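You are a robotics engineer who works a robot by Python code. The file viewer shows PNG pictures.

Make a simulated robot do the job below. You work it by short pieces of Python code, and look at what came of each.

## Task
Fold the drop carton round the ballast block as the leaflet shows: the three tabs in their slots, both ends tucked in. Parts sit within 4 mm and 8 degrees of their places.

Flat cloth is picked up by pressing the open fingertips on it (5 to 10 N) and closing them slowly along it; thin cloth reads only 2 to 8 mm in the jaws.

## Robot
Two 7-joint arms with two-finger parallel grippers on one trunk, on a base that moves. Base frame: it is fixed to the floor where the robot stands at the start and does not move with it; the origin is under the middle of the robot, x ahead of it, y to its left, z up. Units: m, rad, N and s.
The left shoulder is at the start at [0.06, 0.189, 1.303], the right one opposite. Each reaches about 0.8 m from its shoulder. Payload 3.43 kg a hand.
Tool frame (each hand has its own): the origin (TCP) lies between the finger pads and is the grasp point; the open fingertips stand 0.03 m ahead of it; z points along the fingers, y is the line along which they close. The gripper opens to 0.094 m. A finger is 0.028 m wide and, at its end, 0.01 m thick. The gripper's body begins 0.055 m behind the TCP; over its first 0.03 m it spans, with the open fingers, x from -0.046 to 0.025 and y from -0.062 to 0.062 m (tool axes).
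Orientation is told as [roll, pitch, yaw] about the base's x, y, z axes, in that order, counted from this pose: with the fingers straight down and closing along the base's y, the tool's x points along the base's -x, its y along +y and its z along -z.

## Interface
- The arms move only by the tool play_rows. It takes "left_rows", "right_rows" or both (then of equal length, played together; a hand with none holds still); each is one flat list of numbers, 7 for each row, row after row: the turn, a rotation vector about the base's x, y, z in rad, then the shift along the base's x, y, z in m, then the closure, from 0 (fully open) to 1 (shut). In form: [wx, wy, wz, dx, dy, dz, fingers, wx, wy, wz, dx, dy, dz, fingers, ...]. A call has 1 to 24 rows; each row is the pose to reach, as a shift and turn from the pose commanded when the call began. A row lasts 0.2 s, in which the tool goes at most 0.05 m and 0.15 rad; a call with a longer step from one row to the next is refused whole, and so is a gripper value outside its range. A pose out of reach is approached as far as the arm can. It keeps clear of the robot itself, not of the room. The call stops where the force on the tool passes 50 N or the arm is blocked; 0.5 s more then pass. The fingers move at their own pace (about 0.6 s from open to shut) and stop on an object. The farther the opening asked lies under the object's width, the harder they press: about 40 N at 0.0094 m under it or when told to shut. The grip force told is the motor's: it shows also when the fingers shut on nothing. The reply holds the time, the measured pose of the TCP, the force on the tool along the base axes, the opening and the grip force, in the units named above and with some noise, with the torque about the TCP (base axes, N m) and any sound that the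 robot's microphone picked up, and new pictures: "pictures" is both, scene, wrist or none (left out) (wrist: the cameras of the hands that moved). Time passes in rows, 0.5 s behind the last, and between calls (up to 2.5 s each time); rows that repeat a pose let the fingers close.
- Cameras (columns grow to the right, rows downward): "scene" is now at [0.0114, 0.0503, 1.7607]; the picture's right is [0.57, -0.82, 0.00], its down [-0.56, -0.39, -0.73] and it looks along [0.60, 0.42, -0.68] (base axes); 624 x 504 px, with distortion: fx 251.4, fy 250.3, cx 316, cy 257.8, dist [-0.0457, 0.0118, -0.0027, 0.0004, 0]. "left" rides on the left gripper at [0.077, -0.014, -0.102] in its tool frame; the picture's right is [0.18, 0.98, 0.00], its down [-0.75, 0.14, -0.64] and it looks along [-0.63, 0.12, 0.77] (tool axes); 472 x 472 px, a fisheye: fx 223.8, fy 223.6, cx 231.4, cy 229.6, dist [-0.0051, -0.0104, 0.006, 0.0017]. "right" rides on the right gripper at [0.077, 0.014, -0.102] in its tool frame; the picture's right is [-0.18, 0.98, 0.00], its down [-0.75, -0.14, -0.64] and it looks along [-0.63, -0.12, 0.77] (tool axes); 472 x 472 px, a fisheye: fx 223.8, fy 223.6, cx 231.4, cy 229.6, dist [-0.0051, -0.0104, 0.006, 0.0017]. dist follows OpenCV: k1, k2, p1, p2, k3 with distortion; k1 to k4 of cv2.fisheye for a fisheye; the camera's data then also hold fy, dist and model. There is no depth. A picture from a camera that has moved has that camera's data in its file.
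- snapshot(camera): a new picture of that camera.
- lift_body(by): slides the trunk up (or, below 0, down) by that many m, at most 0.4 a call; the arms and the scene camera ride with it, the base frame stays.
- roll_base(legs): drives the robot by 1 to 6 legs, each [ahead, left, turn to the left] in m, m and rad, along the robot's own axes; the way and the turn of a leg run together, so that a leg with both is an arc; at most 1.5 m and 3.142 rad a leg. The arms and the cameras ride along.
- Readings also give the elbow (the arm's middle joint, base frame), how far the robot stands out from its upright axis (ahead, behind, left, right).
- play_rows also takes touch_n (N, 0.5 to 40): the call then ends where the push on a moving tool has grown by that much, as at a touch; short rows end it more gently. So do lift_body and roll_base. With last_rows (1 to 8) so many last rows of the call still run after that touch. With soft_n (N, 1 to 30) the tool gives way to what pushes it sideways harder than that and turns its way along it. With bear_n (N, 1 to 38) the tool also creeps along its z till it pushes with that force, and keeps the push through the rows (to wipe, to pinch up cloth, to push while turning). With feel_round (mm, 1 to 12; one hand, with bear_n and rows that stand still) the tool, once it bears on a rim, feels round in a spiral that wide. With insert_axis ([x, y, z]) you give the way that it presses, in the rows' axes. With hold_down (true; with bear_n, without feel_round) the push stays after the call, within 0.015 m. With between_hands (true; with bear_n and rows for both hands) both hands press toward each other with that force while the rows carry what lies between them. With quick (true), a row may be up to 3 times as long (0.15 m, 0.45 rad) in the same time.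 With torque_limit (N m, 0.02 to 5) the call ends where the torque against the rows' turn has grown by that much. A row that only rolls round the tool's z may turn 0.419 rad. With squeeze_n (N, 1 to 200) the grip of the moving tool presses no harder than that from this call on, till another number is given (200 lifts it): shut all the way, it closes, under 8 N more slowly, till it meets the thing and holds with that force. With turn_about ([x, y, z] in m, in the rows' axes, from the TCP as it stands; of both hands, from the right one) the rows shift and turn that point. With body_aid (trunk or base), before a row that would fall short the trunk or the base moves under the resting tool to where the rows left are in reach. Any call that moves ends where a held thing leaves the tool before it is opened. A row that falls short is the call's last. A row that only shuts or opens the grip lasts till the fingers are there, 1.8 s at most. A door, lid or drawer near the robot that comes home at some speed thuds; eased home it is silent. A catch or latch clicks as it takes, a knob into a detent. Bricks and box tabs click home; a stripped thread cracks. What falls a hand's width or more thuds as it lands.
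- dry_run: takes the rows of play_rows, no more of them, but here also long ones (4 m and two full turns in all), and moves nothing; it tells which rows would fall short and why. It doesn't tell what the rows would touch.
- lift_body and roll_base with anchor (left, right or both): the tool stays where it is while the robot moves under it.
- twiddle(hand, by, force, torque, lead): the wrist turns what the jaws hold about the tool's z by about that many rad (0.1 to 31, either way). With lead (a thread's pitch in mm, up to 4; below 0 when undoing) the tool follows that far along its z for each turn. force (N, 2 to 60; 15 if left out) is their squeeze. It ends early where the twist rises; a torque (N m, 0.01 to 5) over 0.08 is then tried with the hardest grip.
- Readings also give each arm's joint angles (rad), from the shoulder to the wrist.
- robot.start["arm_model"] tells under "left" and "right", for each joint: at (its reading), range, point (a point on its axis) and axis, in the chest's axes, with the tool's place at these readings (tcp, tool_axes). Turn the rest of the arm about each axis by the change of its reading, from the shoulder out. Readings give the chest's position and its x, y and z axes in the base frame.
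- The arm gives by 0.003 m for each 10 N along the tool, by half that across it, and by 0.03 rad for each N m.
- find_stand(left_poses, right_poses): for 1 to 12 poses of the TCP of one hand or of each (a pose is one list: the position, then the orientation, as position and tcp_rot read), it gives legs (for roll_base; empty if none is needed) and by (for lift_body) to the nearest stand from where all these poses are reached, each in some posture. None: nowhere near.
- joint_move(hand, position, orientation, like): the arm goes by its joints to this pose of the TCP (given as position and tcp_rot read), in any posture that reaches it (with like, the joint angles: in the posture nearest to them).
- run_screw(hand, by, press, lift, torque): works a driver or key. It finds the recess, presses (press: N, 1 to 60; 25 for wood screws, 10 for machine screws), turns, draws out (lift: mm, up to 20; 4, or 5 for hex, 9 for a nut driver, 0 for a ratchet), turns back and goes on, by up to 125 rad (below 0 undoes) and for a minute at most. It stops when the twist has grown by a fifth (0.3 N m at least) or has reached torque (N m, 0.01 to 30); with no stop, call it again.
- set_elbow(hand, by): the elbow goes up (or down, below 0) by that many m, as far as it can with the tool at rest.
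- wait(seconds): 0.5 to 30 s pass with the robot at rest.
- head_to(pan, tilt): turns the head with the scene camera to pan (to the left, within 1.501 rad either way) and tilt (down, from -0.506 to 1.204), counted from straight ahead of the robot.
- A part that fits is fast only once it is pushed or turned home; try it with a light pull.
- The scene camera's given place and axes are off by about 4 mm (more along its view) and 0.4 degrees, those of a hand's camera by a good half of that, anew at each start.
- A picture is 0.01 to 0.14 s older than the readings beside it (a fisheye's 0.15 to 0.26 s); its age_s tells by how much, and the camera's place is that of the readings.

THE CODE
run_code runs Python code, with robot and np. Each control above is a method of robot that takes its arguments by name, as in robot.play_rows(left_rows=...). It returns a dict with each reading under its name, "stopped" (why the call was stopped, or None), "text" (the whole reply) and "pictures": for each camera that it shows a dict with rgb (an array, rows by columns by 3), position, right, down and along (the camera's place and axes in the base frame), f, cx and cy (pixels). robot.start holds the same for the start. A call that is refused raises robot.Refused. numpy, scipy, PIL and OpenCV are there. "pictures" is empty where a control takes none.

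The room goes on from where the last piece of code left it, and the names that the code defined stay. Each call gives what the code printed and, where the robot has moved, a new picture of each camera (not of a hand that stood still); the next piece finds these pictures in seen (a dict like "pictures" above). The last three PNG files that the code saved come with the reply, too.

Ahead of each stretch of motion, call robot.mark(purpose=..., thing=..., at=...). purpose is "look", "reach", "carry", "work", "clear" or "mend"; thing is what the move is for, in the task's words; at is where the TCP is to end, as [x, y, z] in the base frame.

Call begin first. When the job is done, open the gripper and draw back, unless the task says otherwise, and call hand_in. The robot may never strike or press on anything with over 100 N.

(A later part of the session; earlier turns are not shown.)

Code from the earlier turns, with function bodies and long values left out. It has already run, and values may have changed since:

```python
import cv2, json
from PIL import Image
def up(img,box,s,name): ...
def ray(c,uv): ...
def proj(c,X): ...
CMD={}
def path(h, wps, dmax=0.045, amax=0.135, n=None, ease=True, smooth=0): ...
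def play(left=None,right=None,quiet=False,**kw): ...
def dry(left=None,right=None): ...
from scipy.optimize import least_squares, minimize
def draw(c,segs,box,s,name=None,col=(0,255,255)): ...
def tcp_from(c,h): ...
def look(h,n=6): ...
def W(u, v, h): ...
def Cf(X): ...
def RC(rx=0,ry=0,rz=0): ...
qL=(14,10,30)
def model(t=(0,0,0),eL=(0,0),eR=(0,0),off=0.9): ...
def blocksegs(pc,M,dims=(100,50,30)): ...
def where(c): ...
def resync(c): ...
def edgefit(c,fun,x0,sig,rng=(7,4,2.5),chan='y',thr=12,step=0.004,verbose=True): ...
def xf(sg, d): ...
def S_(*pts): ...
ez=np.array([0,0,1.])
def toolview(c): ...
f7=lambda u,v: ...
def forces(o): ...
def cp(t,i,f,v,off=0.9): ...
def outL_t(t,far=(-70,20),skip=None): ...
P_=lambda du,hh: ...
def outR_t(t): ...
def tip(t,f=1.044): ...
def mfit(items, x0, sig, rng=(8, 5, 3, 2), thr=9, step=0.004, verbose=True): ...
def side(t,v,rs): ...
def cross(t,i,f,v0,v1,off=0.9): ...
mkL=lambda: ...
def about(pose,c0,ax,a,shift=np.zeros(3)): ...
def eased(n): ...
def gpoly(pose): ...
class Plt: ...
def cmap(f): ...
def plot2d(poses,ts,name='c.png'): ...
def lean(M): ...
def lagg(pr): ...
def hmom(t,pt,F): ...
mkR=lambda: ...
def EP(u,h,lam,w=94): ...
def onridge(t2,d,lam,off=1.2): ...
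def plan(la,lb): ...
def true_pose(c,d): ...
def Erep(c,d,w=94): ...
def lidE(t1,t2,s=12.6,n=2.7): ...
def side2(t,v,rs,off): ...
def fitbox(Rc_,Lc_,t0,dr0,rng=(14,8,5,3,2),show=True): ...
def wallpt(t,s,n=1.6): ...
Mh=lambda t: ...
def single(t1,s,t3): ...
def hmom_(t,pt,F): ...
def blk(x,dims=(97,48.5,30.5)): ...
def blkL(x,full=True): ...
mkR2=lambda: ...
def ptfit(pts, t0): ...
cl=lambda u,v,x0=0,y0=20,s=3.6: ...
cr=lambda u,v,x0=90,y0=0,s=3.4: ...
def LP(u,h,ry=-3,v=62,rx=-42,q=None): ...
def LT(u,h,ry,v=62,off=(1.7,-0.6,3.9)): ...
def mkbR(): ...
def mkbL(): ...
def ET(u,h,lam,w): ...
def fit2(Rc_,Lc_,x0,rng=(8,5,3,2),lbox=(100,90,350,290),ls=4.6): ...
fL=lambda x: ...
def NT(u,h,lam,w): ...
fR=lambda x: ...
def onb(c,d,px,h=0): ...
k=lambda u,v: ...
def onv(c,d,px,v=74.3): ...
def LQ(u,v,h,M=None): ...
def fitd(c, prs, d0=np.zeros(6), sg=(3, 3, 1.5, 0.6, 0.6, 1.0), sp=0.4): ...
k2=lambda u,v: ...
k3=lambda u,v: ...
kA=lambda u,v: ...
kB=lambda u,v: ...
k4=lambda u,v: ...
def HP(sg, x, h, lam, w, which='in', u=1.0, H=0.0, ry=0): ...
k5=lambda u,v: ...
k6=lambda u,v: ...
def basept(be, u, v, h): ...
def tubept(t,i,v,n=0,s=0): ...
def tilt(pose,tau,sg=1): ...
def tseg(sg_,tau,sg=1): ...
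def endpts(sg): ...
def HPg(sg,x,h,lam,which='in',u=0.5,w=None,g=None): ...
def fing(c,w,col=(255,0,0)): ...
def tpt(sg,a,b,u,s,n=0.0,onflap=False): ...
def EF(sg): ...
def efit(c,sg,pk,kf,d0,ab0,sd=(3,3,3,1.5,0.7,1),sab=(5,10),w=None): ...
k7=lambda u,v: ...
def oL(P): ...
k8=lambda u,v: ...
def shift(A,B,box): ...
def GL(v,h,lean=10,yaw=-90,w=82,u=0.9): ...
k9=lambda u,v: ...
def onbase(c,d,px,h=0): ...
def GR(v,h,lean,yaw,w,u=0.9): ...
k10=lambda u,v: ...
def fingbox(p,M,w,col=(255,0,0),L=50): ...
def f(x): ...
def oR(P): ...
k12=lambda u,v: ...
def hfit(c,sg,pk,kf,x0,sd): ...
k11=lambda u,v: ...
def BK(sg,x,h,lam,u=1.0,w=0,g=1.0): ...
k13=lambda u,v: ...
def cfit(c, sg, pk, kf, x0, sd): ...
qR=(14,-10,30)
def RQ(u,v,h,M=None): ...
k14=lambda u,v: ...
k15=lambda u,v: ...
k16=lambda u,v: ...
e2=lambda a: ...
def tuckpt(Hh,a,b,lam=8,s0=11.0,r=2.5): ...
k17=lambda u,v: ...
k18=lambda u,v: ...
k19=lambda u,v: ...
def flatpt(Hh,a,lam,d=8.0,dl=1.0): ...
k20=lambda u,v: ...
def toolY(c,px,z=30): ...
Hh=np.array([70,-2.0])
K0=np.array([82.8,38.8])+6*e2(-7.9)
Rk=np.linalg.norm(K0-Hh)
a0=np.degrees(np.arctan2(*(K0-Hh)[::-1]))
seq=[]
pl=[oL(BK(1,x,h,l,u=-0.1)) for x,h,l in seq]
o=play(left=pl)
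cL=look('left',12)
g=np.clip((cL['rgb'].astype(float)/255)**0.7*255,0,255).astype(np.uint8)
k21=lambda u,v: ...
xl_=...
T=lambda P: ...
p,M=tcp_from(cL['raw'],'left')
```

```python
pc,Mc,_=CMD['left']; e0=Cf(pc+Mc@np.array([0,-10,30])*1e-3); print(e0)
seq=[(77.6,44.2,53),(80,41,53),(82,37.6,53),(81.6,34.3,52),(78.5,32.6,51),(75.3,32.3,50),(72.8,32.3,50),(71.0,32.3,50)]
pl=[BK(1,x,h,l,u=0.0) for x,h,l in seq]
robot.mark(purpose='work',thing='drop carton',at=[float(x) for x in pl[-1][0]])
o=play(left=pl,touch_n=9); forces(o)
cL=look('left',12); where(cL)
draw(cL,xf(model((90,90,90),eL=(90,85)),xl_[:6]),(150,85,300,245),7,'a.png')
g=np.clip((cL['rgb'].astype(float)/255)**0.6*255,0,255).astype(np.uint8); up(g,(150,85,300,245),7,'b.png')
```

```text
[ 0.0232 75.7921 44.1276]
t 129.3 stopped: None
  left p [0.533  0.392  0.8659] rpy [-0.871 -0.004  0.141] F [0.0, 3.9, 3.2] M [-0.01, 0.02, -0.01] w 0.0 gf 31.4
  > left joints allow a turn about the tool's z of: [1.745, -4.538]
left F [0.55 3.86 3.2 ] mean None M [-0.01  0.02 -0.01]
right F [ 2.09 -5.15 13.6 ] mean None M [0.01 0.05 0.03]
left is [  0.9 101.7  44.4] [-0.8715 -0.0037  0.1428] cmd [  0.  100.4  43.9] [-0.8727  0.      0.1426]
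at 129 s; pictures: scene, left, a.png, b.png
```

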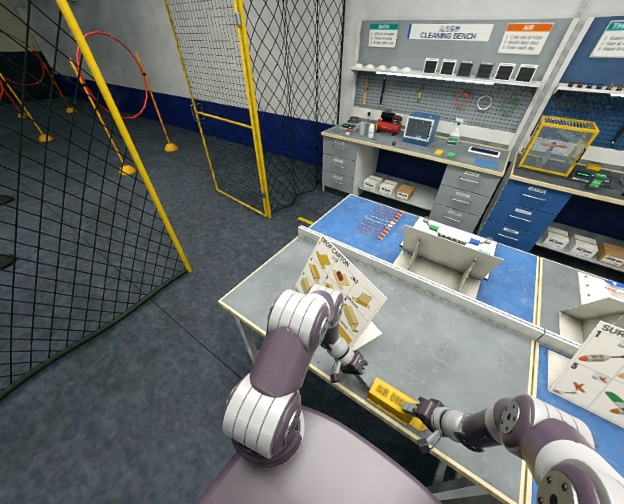

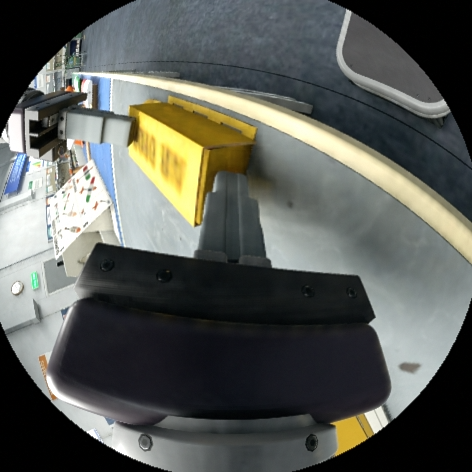

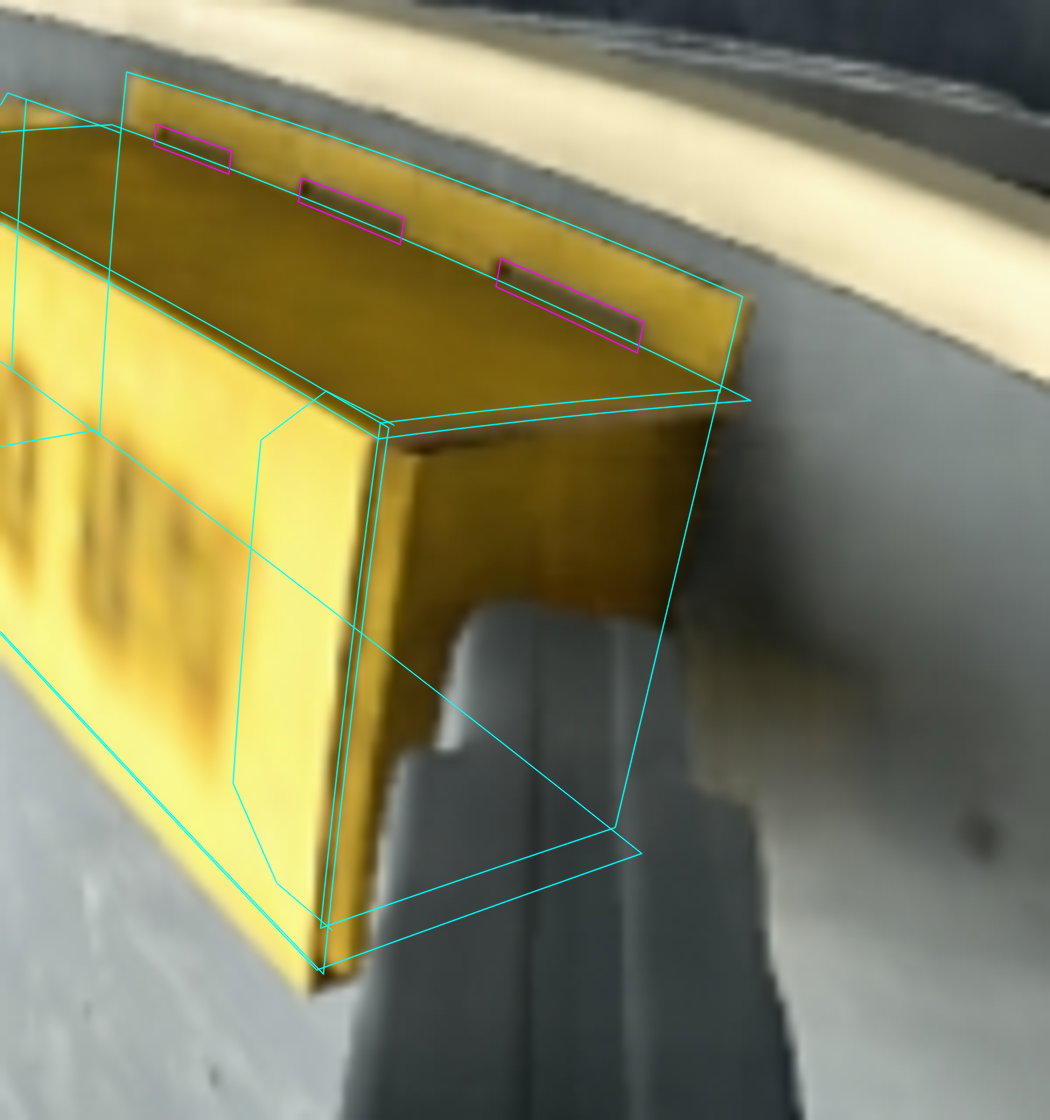

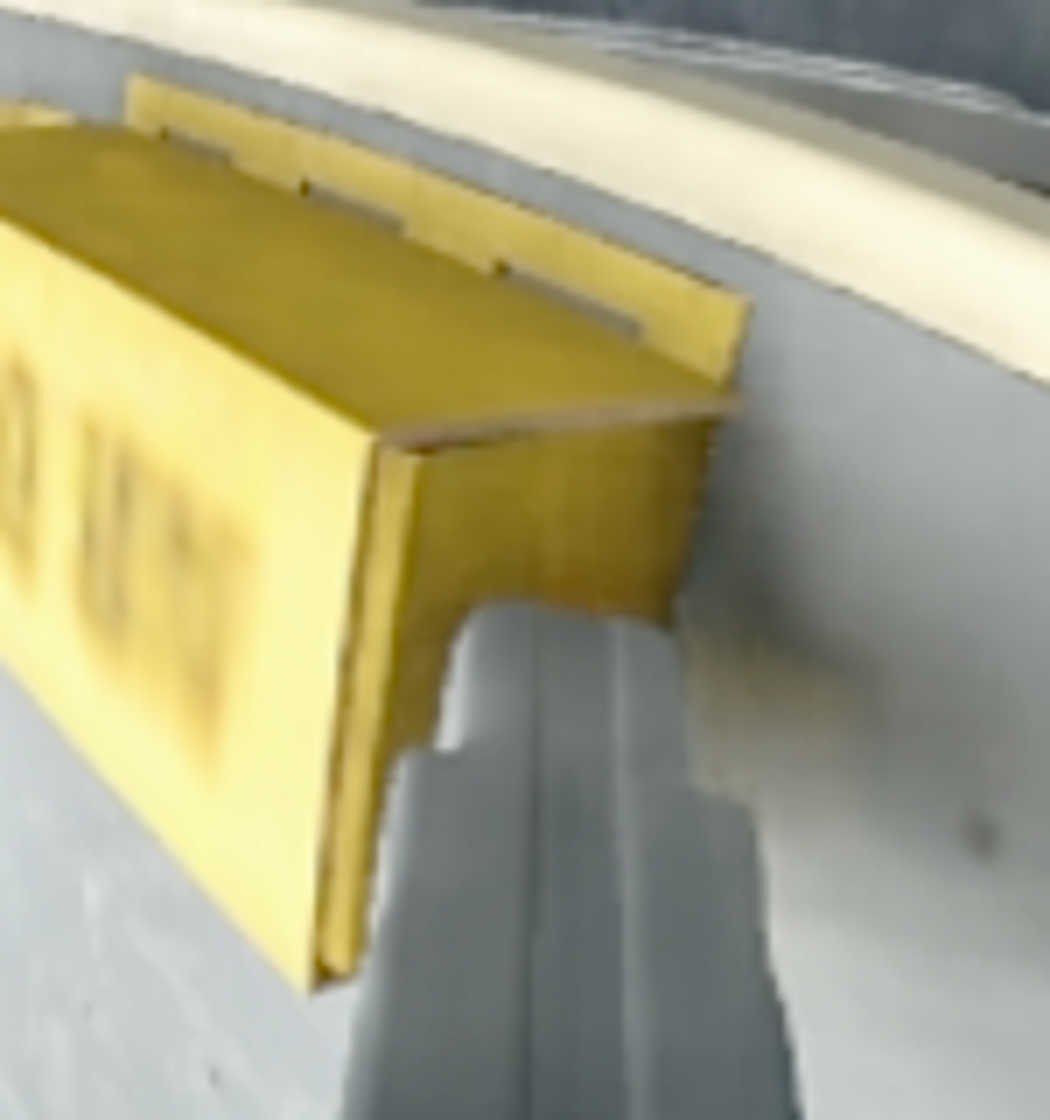

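```python
k22=lambda u,v:cl(u,v,150,85,7)
def flapfit(c,sg,pk,kf,x0,a0=85):
    fn=dict(lipN=lambda x:(-37.8,sg*70.2,0),lipF=lambda x:(-37.8,-sg*70.2,0),s1=lambda x:(-29.5,sg*57.5,0),s2=lambda x:(-29.5,sg*32.5,0),s3=lambda x:(-29.5,sg*12.5,0),
      foot=lambda x:(-28.3,sg*74.5,0.8),ridge=lambda x:(-28.9+x[7],sg*74.5,46.2),back=lambda x:(32.5+x[7],sg*74.5,45.6),
      k1=lambda x:tpt(sg,x[6],176-x[6],-27,-0.5,-1),k2=lambda x:tpt(sg,x[6],176-x[6],29,-0.5,-1),h1=lambda x:(-27,sg*71.2,-0.9))
    x0=np.r_[x0,a0,0]
    def f(x): return np.r_[np.concatenate([(proj(c,xf([(W(*fn[n](x)),)*2],x[:6])[0][0])[0]-kf(*px))/0.4 for n,px in pk.items()]),(x-x0)/np.array([3,3,2,0.5,0.5,1,15,1])]
    so=least_squares(f,x0); x=so.x; print('d',x[:6].round(1),'a',x[6].round(1),'sd',np.sqrt(np.linalg.inv(so.jac.T@so.jac)[6,6]).round(1),'shear',x[7].round(1),'res',(so.fun[:-8]*0.4).round(1)); return x
xf_=flapfit(cL,1,dict(lipN=(752,302),lipF=(132,74),s1=(640,333),s2=(498,270),s3=(402,228),foot=(740,407),ridge=(374,438),back=(311,994),k1=(417,457),k2=(353,975),h1=(722,420)),k22,xl_[:6])
p,M=tcp_from(cL['raw'],'left'); print('edge',Cf(p+M@np.array([0,-10,30])*1e-3))
```

```text
d [-0.5 -4.3 -0.8 -0.5  0.  -0.5] a 82.6 sd 0.4 shear -0.3 res [-1.5  0.6 -0.5 -0.2  0.2  0.9  0.2  0.4  0.3  0.4  0.7 -0.1 -0.5 -0.2 -0.2  0.3  0.4  0.7 -0.5 -0.6  1.3 -2.1]
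edge [ 0.9733 72.3326 32.7881]
at 129 s; pictures: none, as the robot has not moved
```

```python
pl=[BK(1,x,h,50,u=0.0) for x,h in ((69.2,32.6),(67.3,32.8),(65.9,32.9))]
robot.mark(purpose='work',thing='drop carton',at=[float(x) for x in pl[-1][0]])
o=play(left=pl,touch_n=8); forces(o)
cL=look('left',12); where(cL)
g=np.clip((cL['rgb'].astype(float)/255)**0.6*255,0,255).astype(np.uint8); up(g,(150,85,300,245),7,'b.png')
```

```text
t 130.3 stopped: None
  left p [0.5343 0.3856 0.8668] rpy [-0.871 -0.004  0.141] F [-0.4, 3.1, 0.3] M [-0.03, -0.01, -0.01] w 0.0 gf 31.0
  > left joints allow a turn about the tool's z of: [1.745, -4.538]
left F [0.04 3.13 0.3 ] mean None M [-0.03 -0.01 -0.01]
right F [ 1.79 -3.69 12.9 ] mean None M [0.01 0.08 0.01]
left is [ 1.  95.4 44.2] [-0.8704 -0.0057  0.141 ] cmd [ 0.  95.3 44.5] [-0.8727  0.      0.1426]
at 130 s; pictures: scene, left, b.png
```

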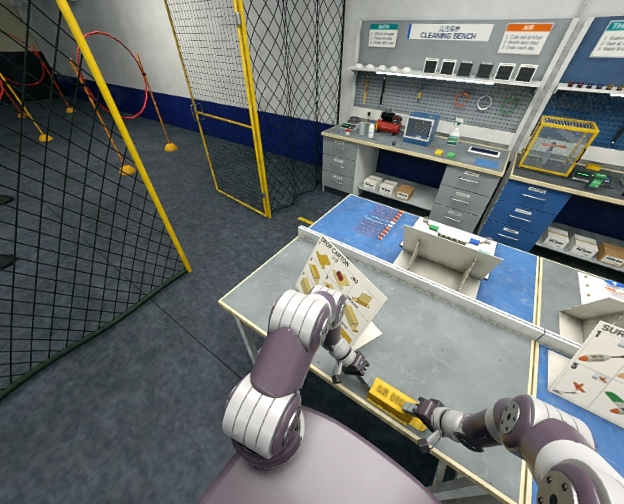

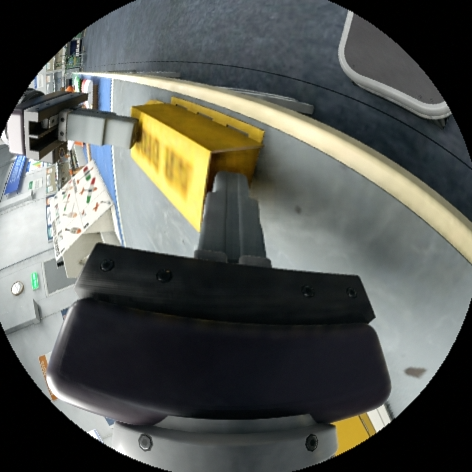

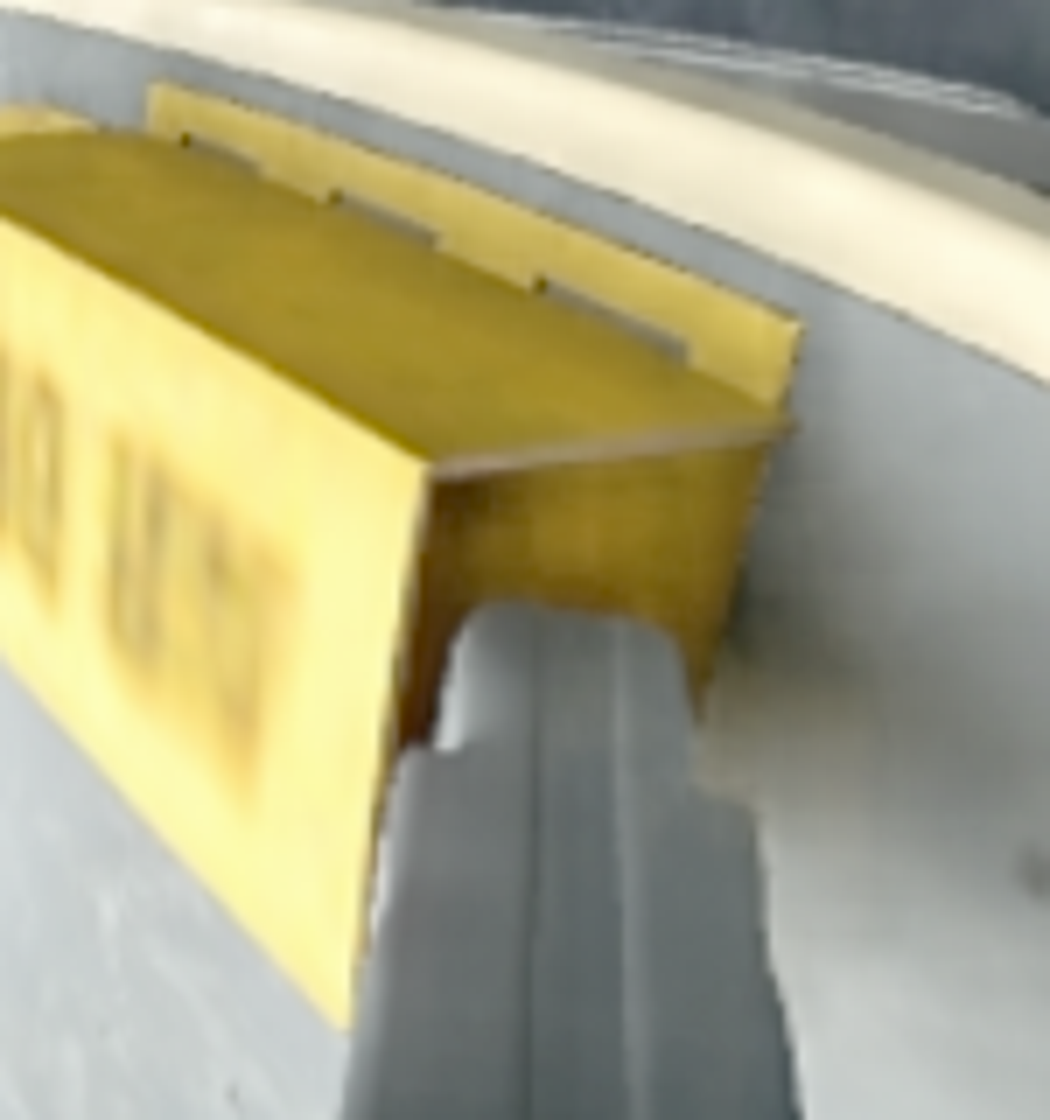

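```python
xf2=flapfit(cL,1,dict(lipN=(806,323),lipF=(152,84),s1=(690,356),s2=(535,286),s3=(440,242),foot=(797,428),ridge=(427,467),back=(346,1034)),k22,xf_[:6])
p,M=tcp_from(cL['raw'],'left'); e_=Cf(p+M@np.array([0,-10,30])*1e-3); print('edge',e_)
for x_,ee_ in((xf_,np.array([0.97,72.33,32.79])),(xf2,e_)):
    Hh=Cf(xf([(W(1,70.2,-0.9),)*2],x_[:6])[0][0]); r_=ee_-Hh; print(Hh.round(1),r_.round(1),(np.degrees(np.arctan2(r_[2],r_[1]))-x_[3]).round(1))
```

```text
d [-0.5 -3.6 -1.6 -0.4 -0.7 -0.3] a 85.0 sd 15.0 shear 0.7 res [-1.3  0.1 -0.2 -0.6  0.   0.1  0.9  0.2 -0.   0.1  0.4 -0.2 -0.2 -0.3  0.4  0.4]
edge [ 0.9862 66.0358 32.5263]
[ 1.1 65.9 -2.2] [-0.2  6.4 35. ] 80.0
[ 0.8 66.6 -3. ] [ 0.2 -0.6 35.5] 91.3
at 130 s; pictures: none, as the robot has not moved
```

```python
pl=path('left',[BK(1,78,34,48,u=0),BK(1,86,52,44,u=-3),LQ(-17,78,58,RC(-39,-8)),LQ(-20,52,53)],n=8,smooth=1)
pl+=[LQ(-20.3,50,h_) for h_ in (47,43,40.7)]
keep=list(CMD['right']); p0,M0,_=keep
pr0=[(p0,M0,1.0)]*10+[(p0+ez*0.004,M0,1.0)]; CMD['right']=list(pr0[-1])
pr1=path('right',[RQ(-20,-58,56),RQ(-17,-110,54,RC(28,-6)),BK(-1,135,26,12),BK(-1,133,5,8)],n=10,smooth=1); CMD['right']=keep
pr=pr0+pr1
for p_,M_,g in pl: print('L',Cf(p_+M_@np.array([0,-10,30])*1e-3).round(1),Cf(p_+M_@np.array(qL)*1e-3).round(1))
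for p_,M_,g in pr1: print('R',Cf(p_+M_@np.array([0,10,30])*1e-3).round(1),Cf(p_+M_@np.array(qR)*1e-3).round(1))
dry(left=pl+[pl[-1]]*(len(pr)-len(pl)),right=pr)
```

```text
L [-0.4 73.3 36.3] [-14.4  86.4  21.2]
L [-1.8 79.8 44.4] [-15.8  93.8  30.1]
L [-2.9 79.7 54.8] [-16.9  94.   40.9]
L [-3.1 73.  63.6] [-17.   87.3  49.6]
L [-3.2 63.5 69. ] [-17.   77.8  54.9]
L [-5.5 51.9 69.8] [-18.3  67.1  55.6]
L [-7.6 41.8 68.1] [-19.3  57.8  54. ]
L [-8.6 35.6 67.1] [-20.  52.  53.]
L [-8.9 33.6 61.1] [-20.3  50.   47. ]
L [-8.9 33.6 57.1] [-20.3  50.   43. ]
L [-8.9 33.6 54.8] [-20.3  50.   40.7]
R [ -7.5 -40.6  62.1] [-21.3 -55.3  48.4]
R [ -5.7 -53.2  66.7] [-19.6 -68.3  53.4]
R [ -4.3 -73.1  66.3] [-18.2 -89.3  54.4]
R [ -3.1 -91.7  61.7] [ -17.  -108.8   51.2]
R [  -1.9 -104.4   53.8] [ -15.9 -122.3   44.8]
R [  -0.9 -114.4   44.5] [ -15.  -133.    37.1]
R [   0.  -124.6   35.3] [ -14.  -143.7   29.5]
R [   0.6 -132.    24.4] [ -13.4 -151.5   20.2]
R [   1.  -133.9   12.8] [ -13.  -153.7    9.7]
R [   1. -133.    5.] [ -13.  -152.8    2.2]
every row is in reach
at 130 s; pictures: scene
```

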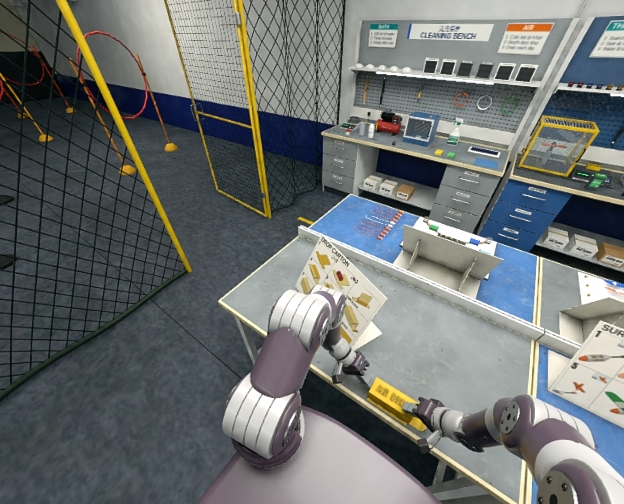

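```python
CMD['right']=list(pr0[-1])
pr1=path('right',[RQ(-20,-58,56),RQ(-17,-111,54,RC(28,-6)),BK(-1,137,26,12),BK(-1,135,5,8)],n=10,smooth=1); CMD['right']=keep
pr=pr0+pr1
robot.mark(purpose='reach',thing='drop carton',at=[float(x) for x in pr[-1][0]])
o=play(left=pl,right=pr); forces(o)
cL=look('left',10); cR=look('right',10); where(cL); where(cR)
draw(cR,model((90,90,90),eR=(0,50)),(200,95,390,265),6,'a.png')
g=np.clip((cR['rgb'].astype(float)/255)**0.8*255,0,255).astype(np.uint8); up(g,(200,95,390,265),6,'b.png')
g=np.clip((cL['rgb'].astype(float)/255)**0.7*255,0,255).astype(np.uint8); up(g,(150,85,340,255),6,'c.png')
```

```text
t 135.0 stopped: None
  left p [0.5276 0.3489 0.8976] rpy [-0.645 -0.17   0.12 ] F [0.9, -0.6, 9.4] M [-0.1, 0.08, -0.02] w 0.0 gf 30.8
  right p [0.5684 0.144  0.8557] rpy [ 0.142 -0.001  0.144] F [-0.4, -0.2, 0.4] M [0.0, 0.02, 0.0] w 0.0002 gf 29.3
  > left joints allow a turn about the tool's z of: [1.571, -5.061]
  > right joints allow a turn about the tool's z of: [5.061, -2.618]
left F [ 0.81 -0.72  9.4 ] mean None M [-0.09  0.09 -0.02]
right F [-0.42 -0.14  0.4 ] mean None M [0.   0.02 0.  ]
left is [-11.4  59.1  75.3] [-0.6438 -0.1693  0.1198] cmd [-11.3  59.6  72.7] [-0.6389 -0.169   0.1168]
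right is [   0.3 -148.8   33.7] [ 0.1445 -0.0001  0.1417] cmd [   1.  -149.1   33.3] [0.1396 0.     0.1426]
at 135 s; pictures: scene, right, left, a.png, b.png, c.png
```

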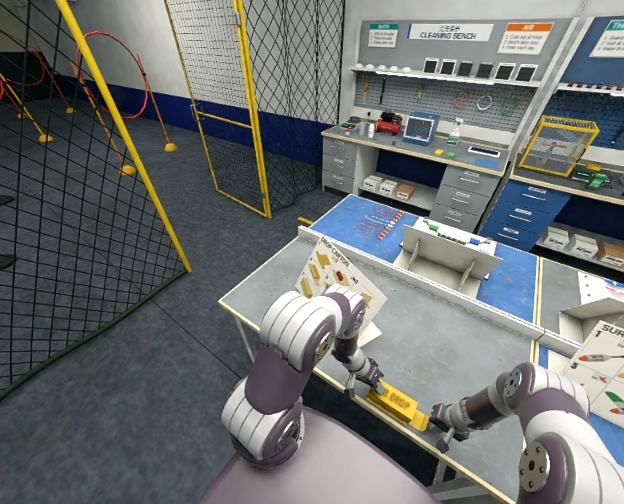

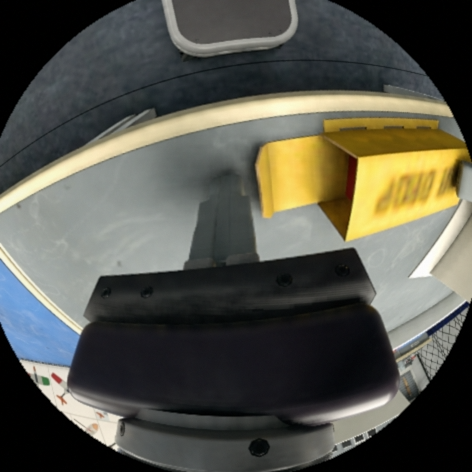

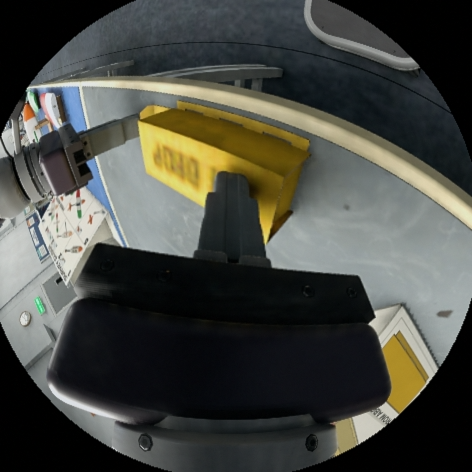

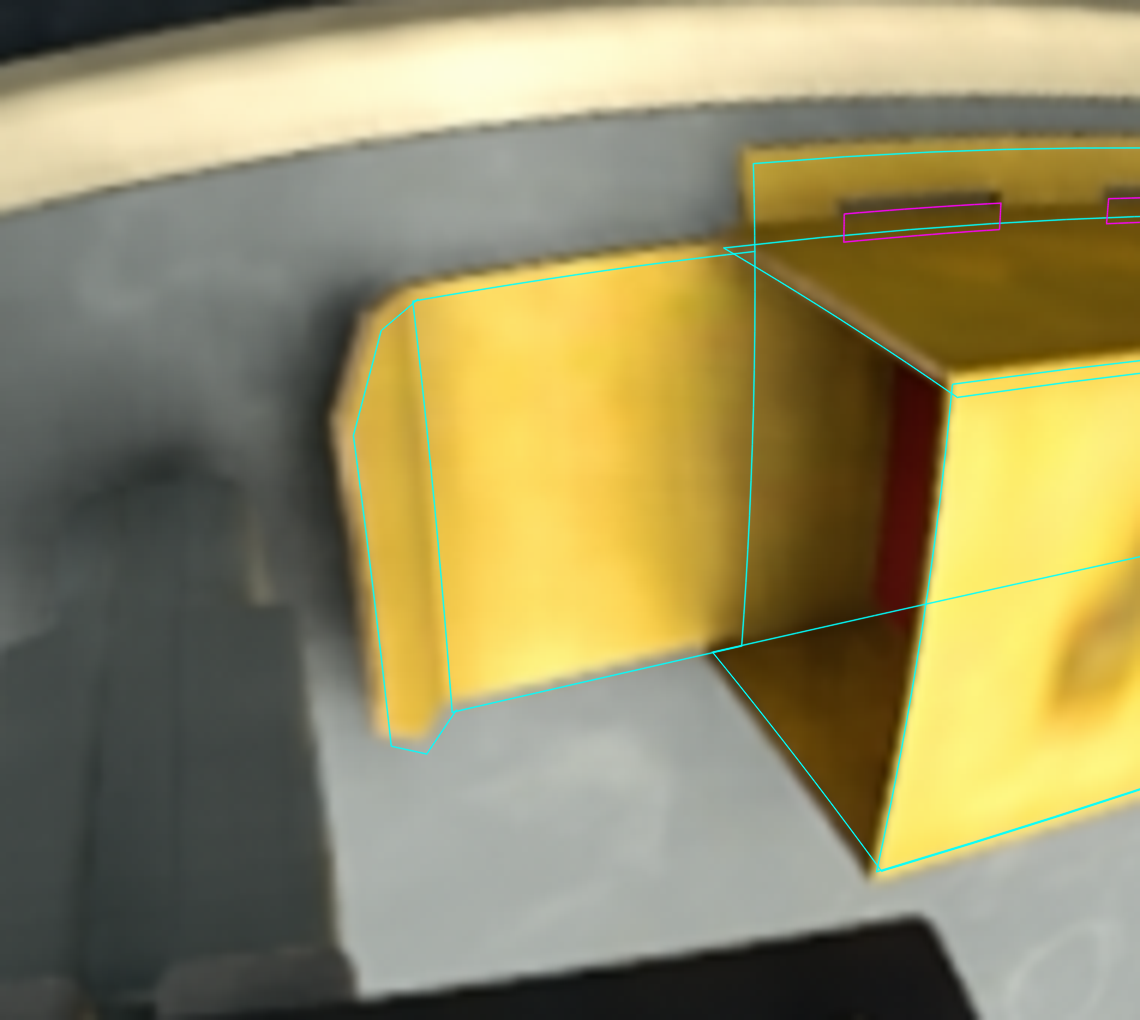

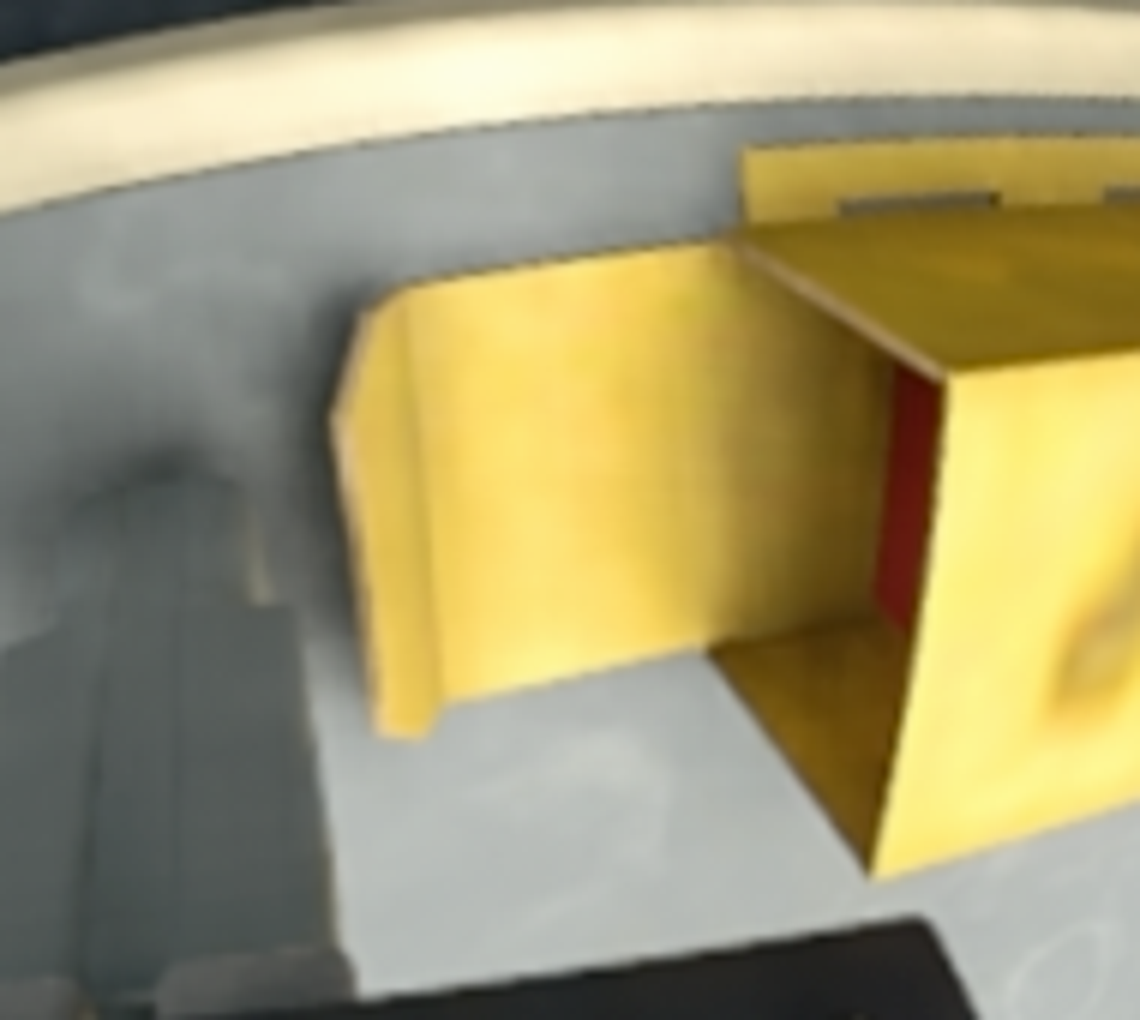

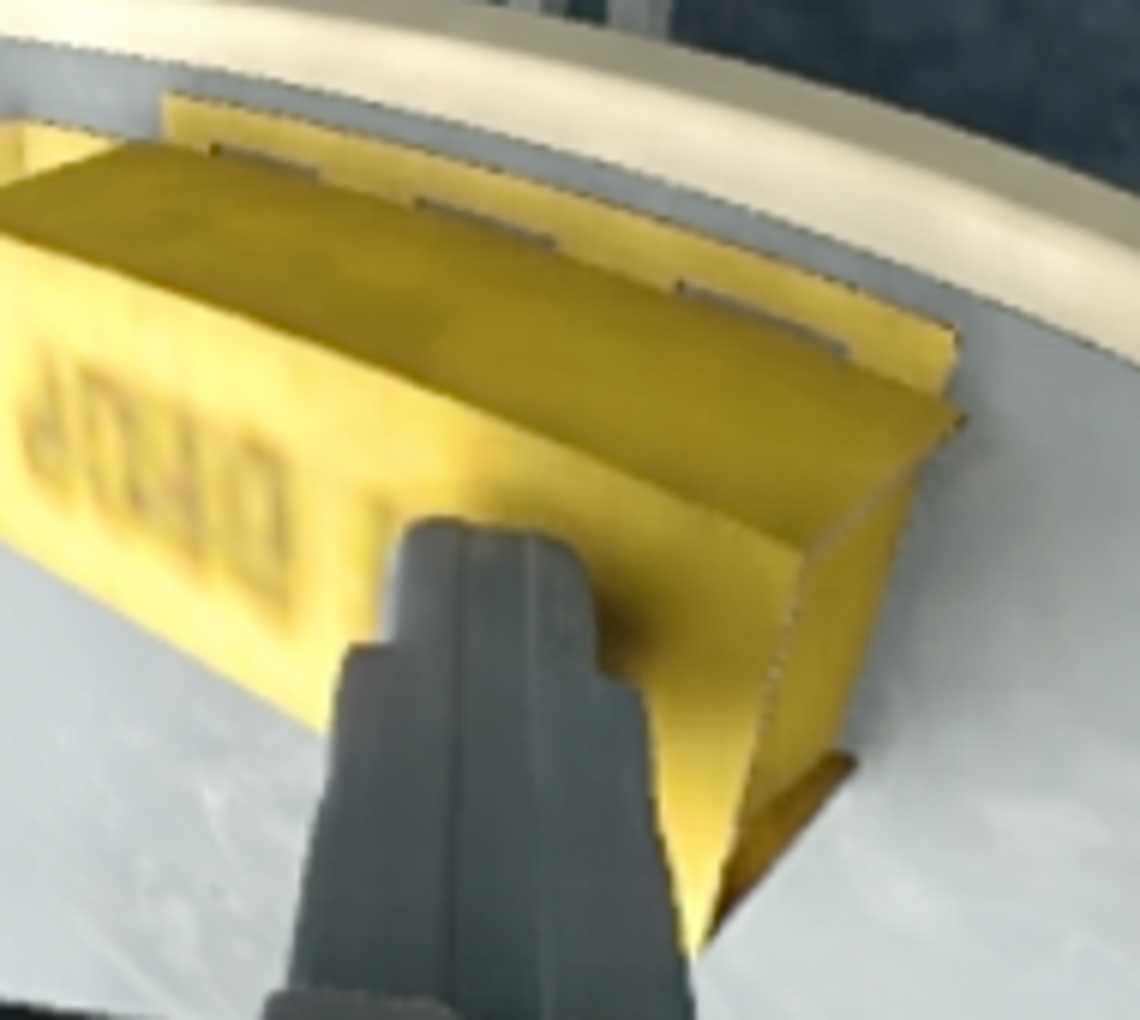

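```python
k23=lambda u,v:cl(u,v,150,85,6)
xl_=cfit(cL,1,dict(lipN=(962,332),lipF=(163,95),s1=(850,361),s2=(677,296),s3=(555,250),foot=(966,415),ridge=(806,552),back=(697,960),hinge=(857,763)),k23,[0,-2,-1,0,0,0,0.6,0.5,0,0,50],[3,3,2,0.5,0.5,1,1,0.5,1,1,1])
def onu(c,d,px,u):
    a=xf([(W(u,0,0),W(u+1,0,0)),(W(u,1,0),W(u,0,1))],d); P0=a[0][0]; n=(a[0][1]-P0)*1e3; e1=(a[1][0]-P0)*1e3; e2_=(a[1][1]-P0)*1e3
    r=ray(c,np.array(px)); t=((P0-c['position'])@n)/(r@n); X=c['position']+r*t[:,None]-P0; return (np.c_[X@e1,X@e2_]*1e3).round(1)
print('flap back edge',onu(cL,xl_[:6],[k23(832,753),k23(790,792),k23(750,830)],29.0).tolist(),'wall end',onu(cL,xl_[:6],[k23(853,760),k23(790,840),k23(722,925)],30.3).tolist())
up(g,(250,180,305,250),16,'a.png')
xr_=cfit(cR,-1,dict(lipN=(742,148),s1=(838,216),s2=(1000,206),s3=(1105,202),foot=(730,235),ridge=(947,378),back=(873,885),hinge=(706,652),c1=(405,288),c2=(442,706),t1=(370,315),t2=(336,420),t3=(380,735),t4=(422,740)),k13,[0,0,0,0,0,0,0.6,0.5,0,1,50],[3,3,2,0.5,0.5,1,2,1,2,3,10])
print('block',onbase(cR,xr_[:6],[k13(893,370),k13(884,480),k13(876,595)]))
```

```text
d [-2.4 -0.6 -0.8 -0.3 -0.2 -0.3] walls [ 0.8  0.3 -0.3] a,b [ 0. 50.] res [-0.9  0.1 -0.1 -0.2 -0.2 -0.4  0.5 -0.4  0.3  0.2  0.2  0.  -0.   0.2  0.2 -0.3  0.1  0.8]
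hinge,back,ridge,foot [[31.3, -0.5], [32.7, 45.2], [-28.7, 46.0], [-28.5, 0.9]]
tip [ -0.8 124.8  11.3] crease [ -0.8 111.9  -2.3] hinge [-1.1 69.6 -2.1]
finger back edge [-8.9 33.1 57.5]
flap back edge [[70.7, 2.1], [69.9, 13.9], [69.3, 24.4]] wall end [[73.4, -0.4], [74.1, 21.0], [74.7, 40.5]]
d [-1.6 -0.5  0.9  0.9 -0.4  0. ] walls [ 1.3  0.7 -0.2] a,b [ 1.  50.7] res [ 0.7  0.3 -0.1 -0.1 -0.6 -0.2  0.2 -0.2 -1.5  0.   0.9  0.  -0.7 -0.1  0.4  0.5  0.3 -0.3  1.2 -0.9 -0.6  0.1  0.6  0.1  0.1 -0.  -1.   0.6]
hinge,back,ridge,foot [[31.3, -0.5], [33.1, 45.2], [-28.3, 46.5], [-28.2, 1.3]]
tip [  -0.6 -125.6   12.8] crease [  -0.5 -113.    -1. ] hinge [ -0.5 -70.7  -1.1]
finger back edge [   0.4 -134.5    5.5]
block [[ -7.4 -48.4]
 [  8.6 -48.5]
 [ 26.8 -47.8]]
at 135 s; pictures: a.png
```

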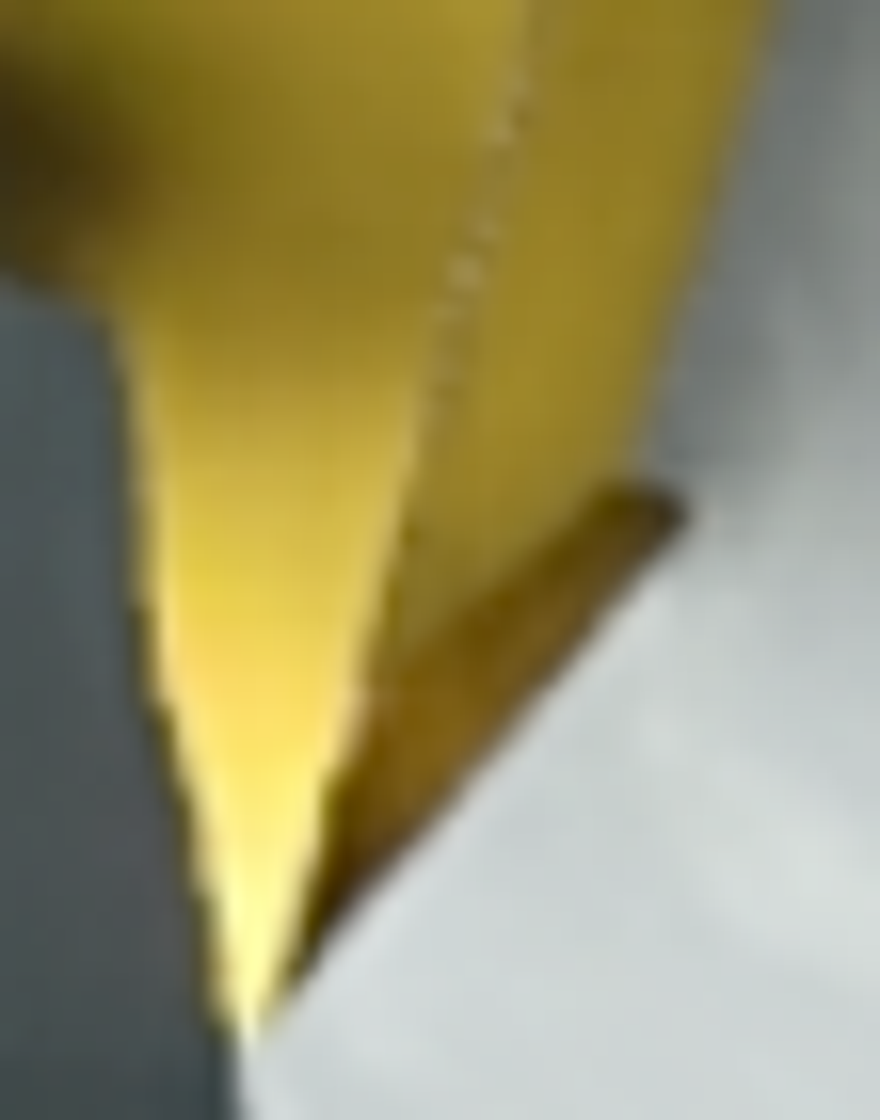

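```python
from scipy.ndimage import map_coordinates
cL=look('left',24)
def edgepts(c,A,B,n=12,half=2.0,ch=None,sign=0):
    I=c['rgb'].astype(float); I=I@np.array(ch if ch is not None else [0.4,0.6,0]); A,B=np.array(A,float),np.array(B,float)
    t=(B-A)/np.linalg.norm(B-A); nn=np.array([-t[1],t[0]]); out=[]; ss=np.arange(-half,half+1e-6,0.05)
    for f_ in np.linspace(0,1,n):
        P=A+(B-A)*f_; pr_=0
        for dt in(-0.5,0,0.5):
            Q=P+dt*t+ss[:,None]*nn; pr_=pr_+map_coordinates(I,[Q[:,1],Q[:,0]],order=3,mode='nearest')
        gr=np.gradient(pr_); gr=np.abs(gr) if sign==0 else gr*sign; w_=np.clip(gr-0.5*gr.max(),0,None); out.append(P+nn*(w_@ss)/w_.sum())
    return np.array(out)
k24=lambda u,v:cl(u,v,250,180,16)
fe=edgepts(cL,k24(585,503),k24(430,640),n=10,half=1.5); we=edgepts(cL,k24(670,548),k24(310,990),n=14,half=1.5,ch=[0,0,1])
for nm,P,u in(('flap',fe,29.0),('wall',we,31.8)):
    q=onu(cL,xl_[:6],P,u); sl=np.polyfit(q[:,1],q[:,0],1); print(nm,q.tolist(),'lean',np.degrees(np.arctan(sl[0])).round(1),'v0',sl[1].round(1))
g=np.clip((cL['rgb'].astype(float)/255)**0.7*255,0,255).astype(np.uint8)
im=np.array(Image.fromarray(g[180:250,250:305]).resize((880,1120),Image.BICUBIC))
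for P in np.vstack([fe,we]): cv2.circle(im,tuple(int(z) for z in (P-[250,180]+.5)*16-.5),3,(255,0,0),-1)
for a_,col in((90,(0,255,255)),(94,(0,0,255))):
    q=proj(cL,np.array([xf([(W(*tpt(1,a_,85,29,s_,-1,True)),)*2],xl_[:6])[0][0] for s_ in (0,14,28,42)])); q=(q-[250,180]+.5)*16-.5
    cv2.polylines(im,[np.round(q).astype(np.int32)],False,col,1,cv2.LINE_AA)
Image.fromarray(im).save('a.png')
```

```text
flap [[69.7, 4.5], [69.8, 6.4], [69.6, 8.2], [69.3, 9.8], [69.1, 11.5], [69.0, 13.3], [68.9, 15.0], [68.6, 16.6], [68.4, 18.2], [68.1, 19.8]] lean -6.2 v0 70.4
wall [[74.3, 1.1], [74.2, 4.8], [74.2, 8.3], [74.3, 11.7], [74.3, 15.1], [74.3, 18.3], [74.4, 21.5], [74.3, 24.6], [74.5, 27.7], [74.3, 30.6], [74.3, 33.5], [74.3, 36.4], [74.3, 39.2], [74.6, 41.9]] lean 0.3 v0 74.2
at 135 s; pictures: a.png
```

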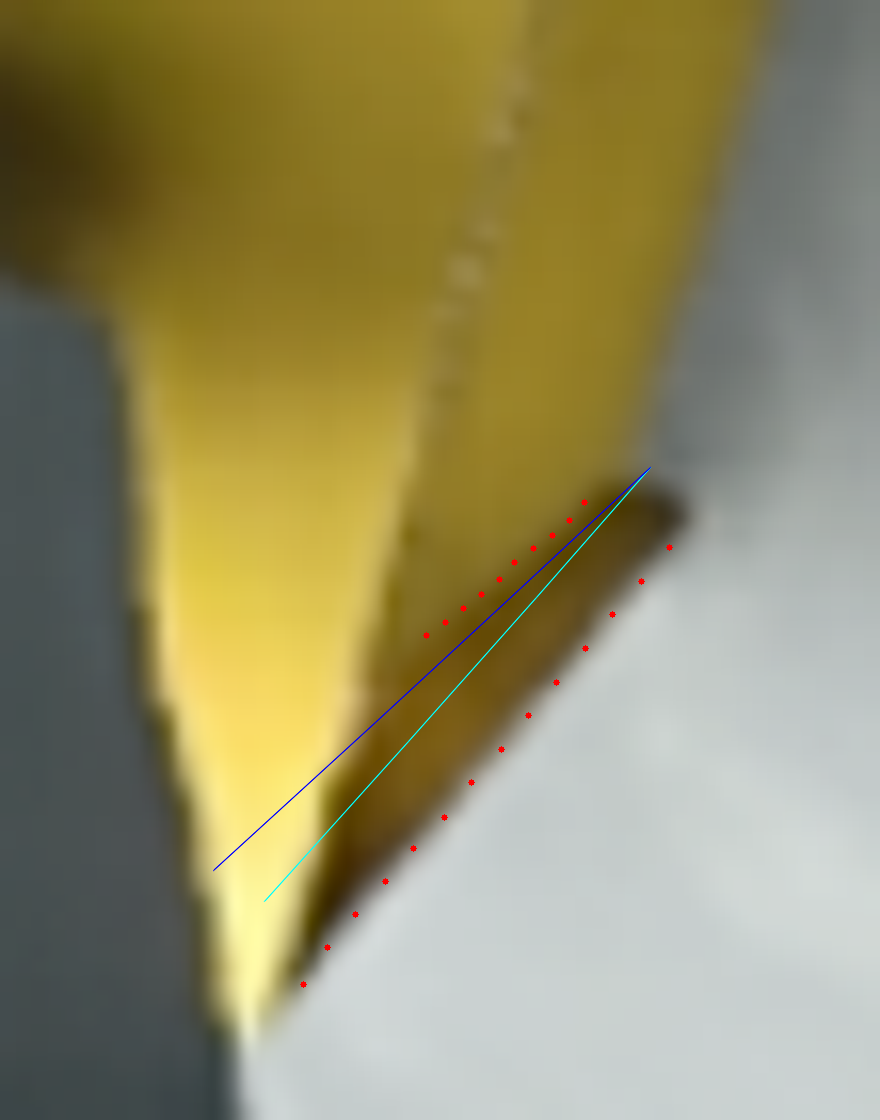

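```python
p,M=tcp_from(cR['raw'],'right'); offRr=CMD['right'][0]-p; print(Cf(CMD['right'][0])-Cf(p))
HR=np.array([70.7,-1.0])
AB=[(1,56),(1,68),(1,80),(3,90),(10,91),(19,93),(28,97),(37,103),(44,108),(50,113)]
pts=[np.array([128.5,2.8])]+[tuckpt(HR,*ab,s0=9.8) for ab in AB]+[flatpt(HR,a,8,dl=dl) for a,dl in((55,0.3),(59,0.8),(62.5,0.8))]
print(np.round(pts,1).tolist())
pr=[oR(BK(-1,x,h,8,u=-0.3)) for x,h in pts]
dry(right=pr)
robot.mark(purpose='work',thing='drop carton',at=[float(x) for x in pr[-1][0]])
o=play(right=pr); forces(o)
cR=look('right',12); where(cR)
draw(cR,xf(model((90,90,90),eR=(63,109)),xr_[:6]),(175,95,305,245),7.5,'a.png')
g=np.clip((cR['rgb'].astype(float)/255)**0.7*255,0,255).astype(np.uint8); up(g,(175,95,305,245),7.5,'b.png')
```

```text
[ 0.6648 -0.2731 -0.3817]
[[128.5, 2.8], [122.4, 3.6], [119.0, 5.5], [115.3, 6.8], [113.1, 8.6], [111.3, 13.7], [107.9, 19.8], [103.5, 25.2], [98.3, 29.7], [94.0, 32.5], [90.1, 34.5], [87.1, 35.5], [84.6, 36.6], [82.3, 37.8]]
every row is in reach
t 138.2 stopped: None
  right p [0.5604 0.1952 0.8907] rpy [ 0.141 -0.003  0.143] F [1.2, -3.0, 5.7] M [-0.05, 0.0, 0.02] w 0.0002 gf 29.1
  > right joints allow a turn about the tool's z of: [4.887, -2.793]
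left F [0.45 0.34 9.3 ] mean None M [-0.12  0.11 -0.02]
right F [ 0.76 -3.14  5.7 ] mean None M [-0.05  0.01  0.02]
right is [ -1.3 -96.4  67.4] [ 0.1425 -0.0018  0.142 ] cmd [  0.4 -96.7  65.8] [0.1396 0.     0.1426]
at 138 s; pictures: scene, right, a.png, b.png
```

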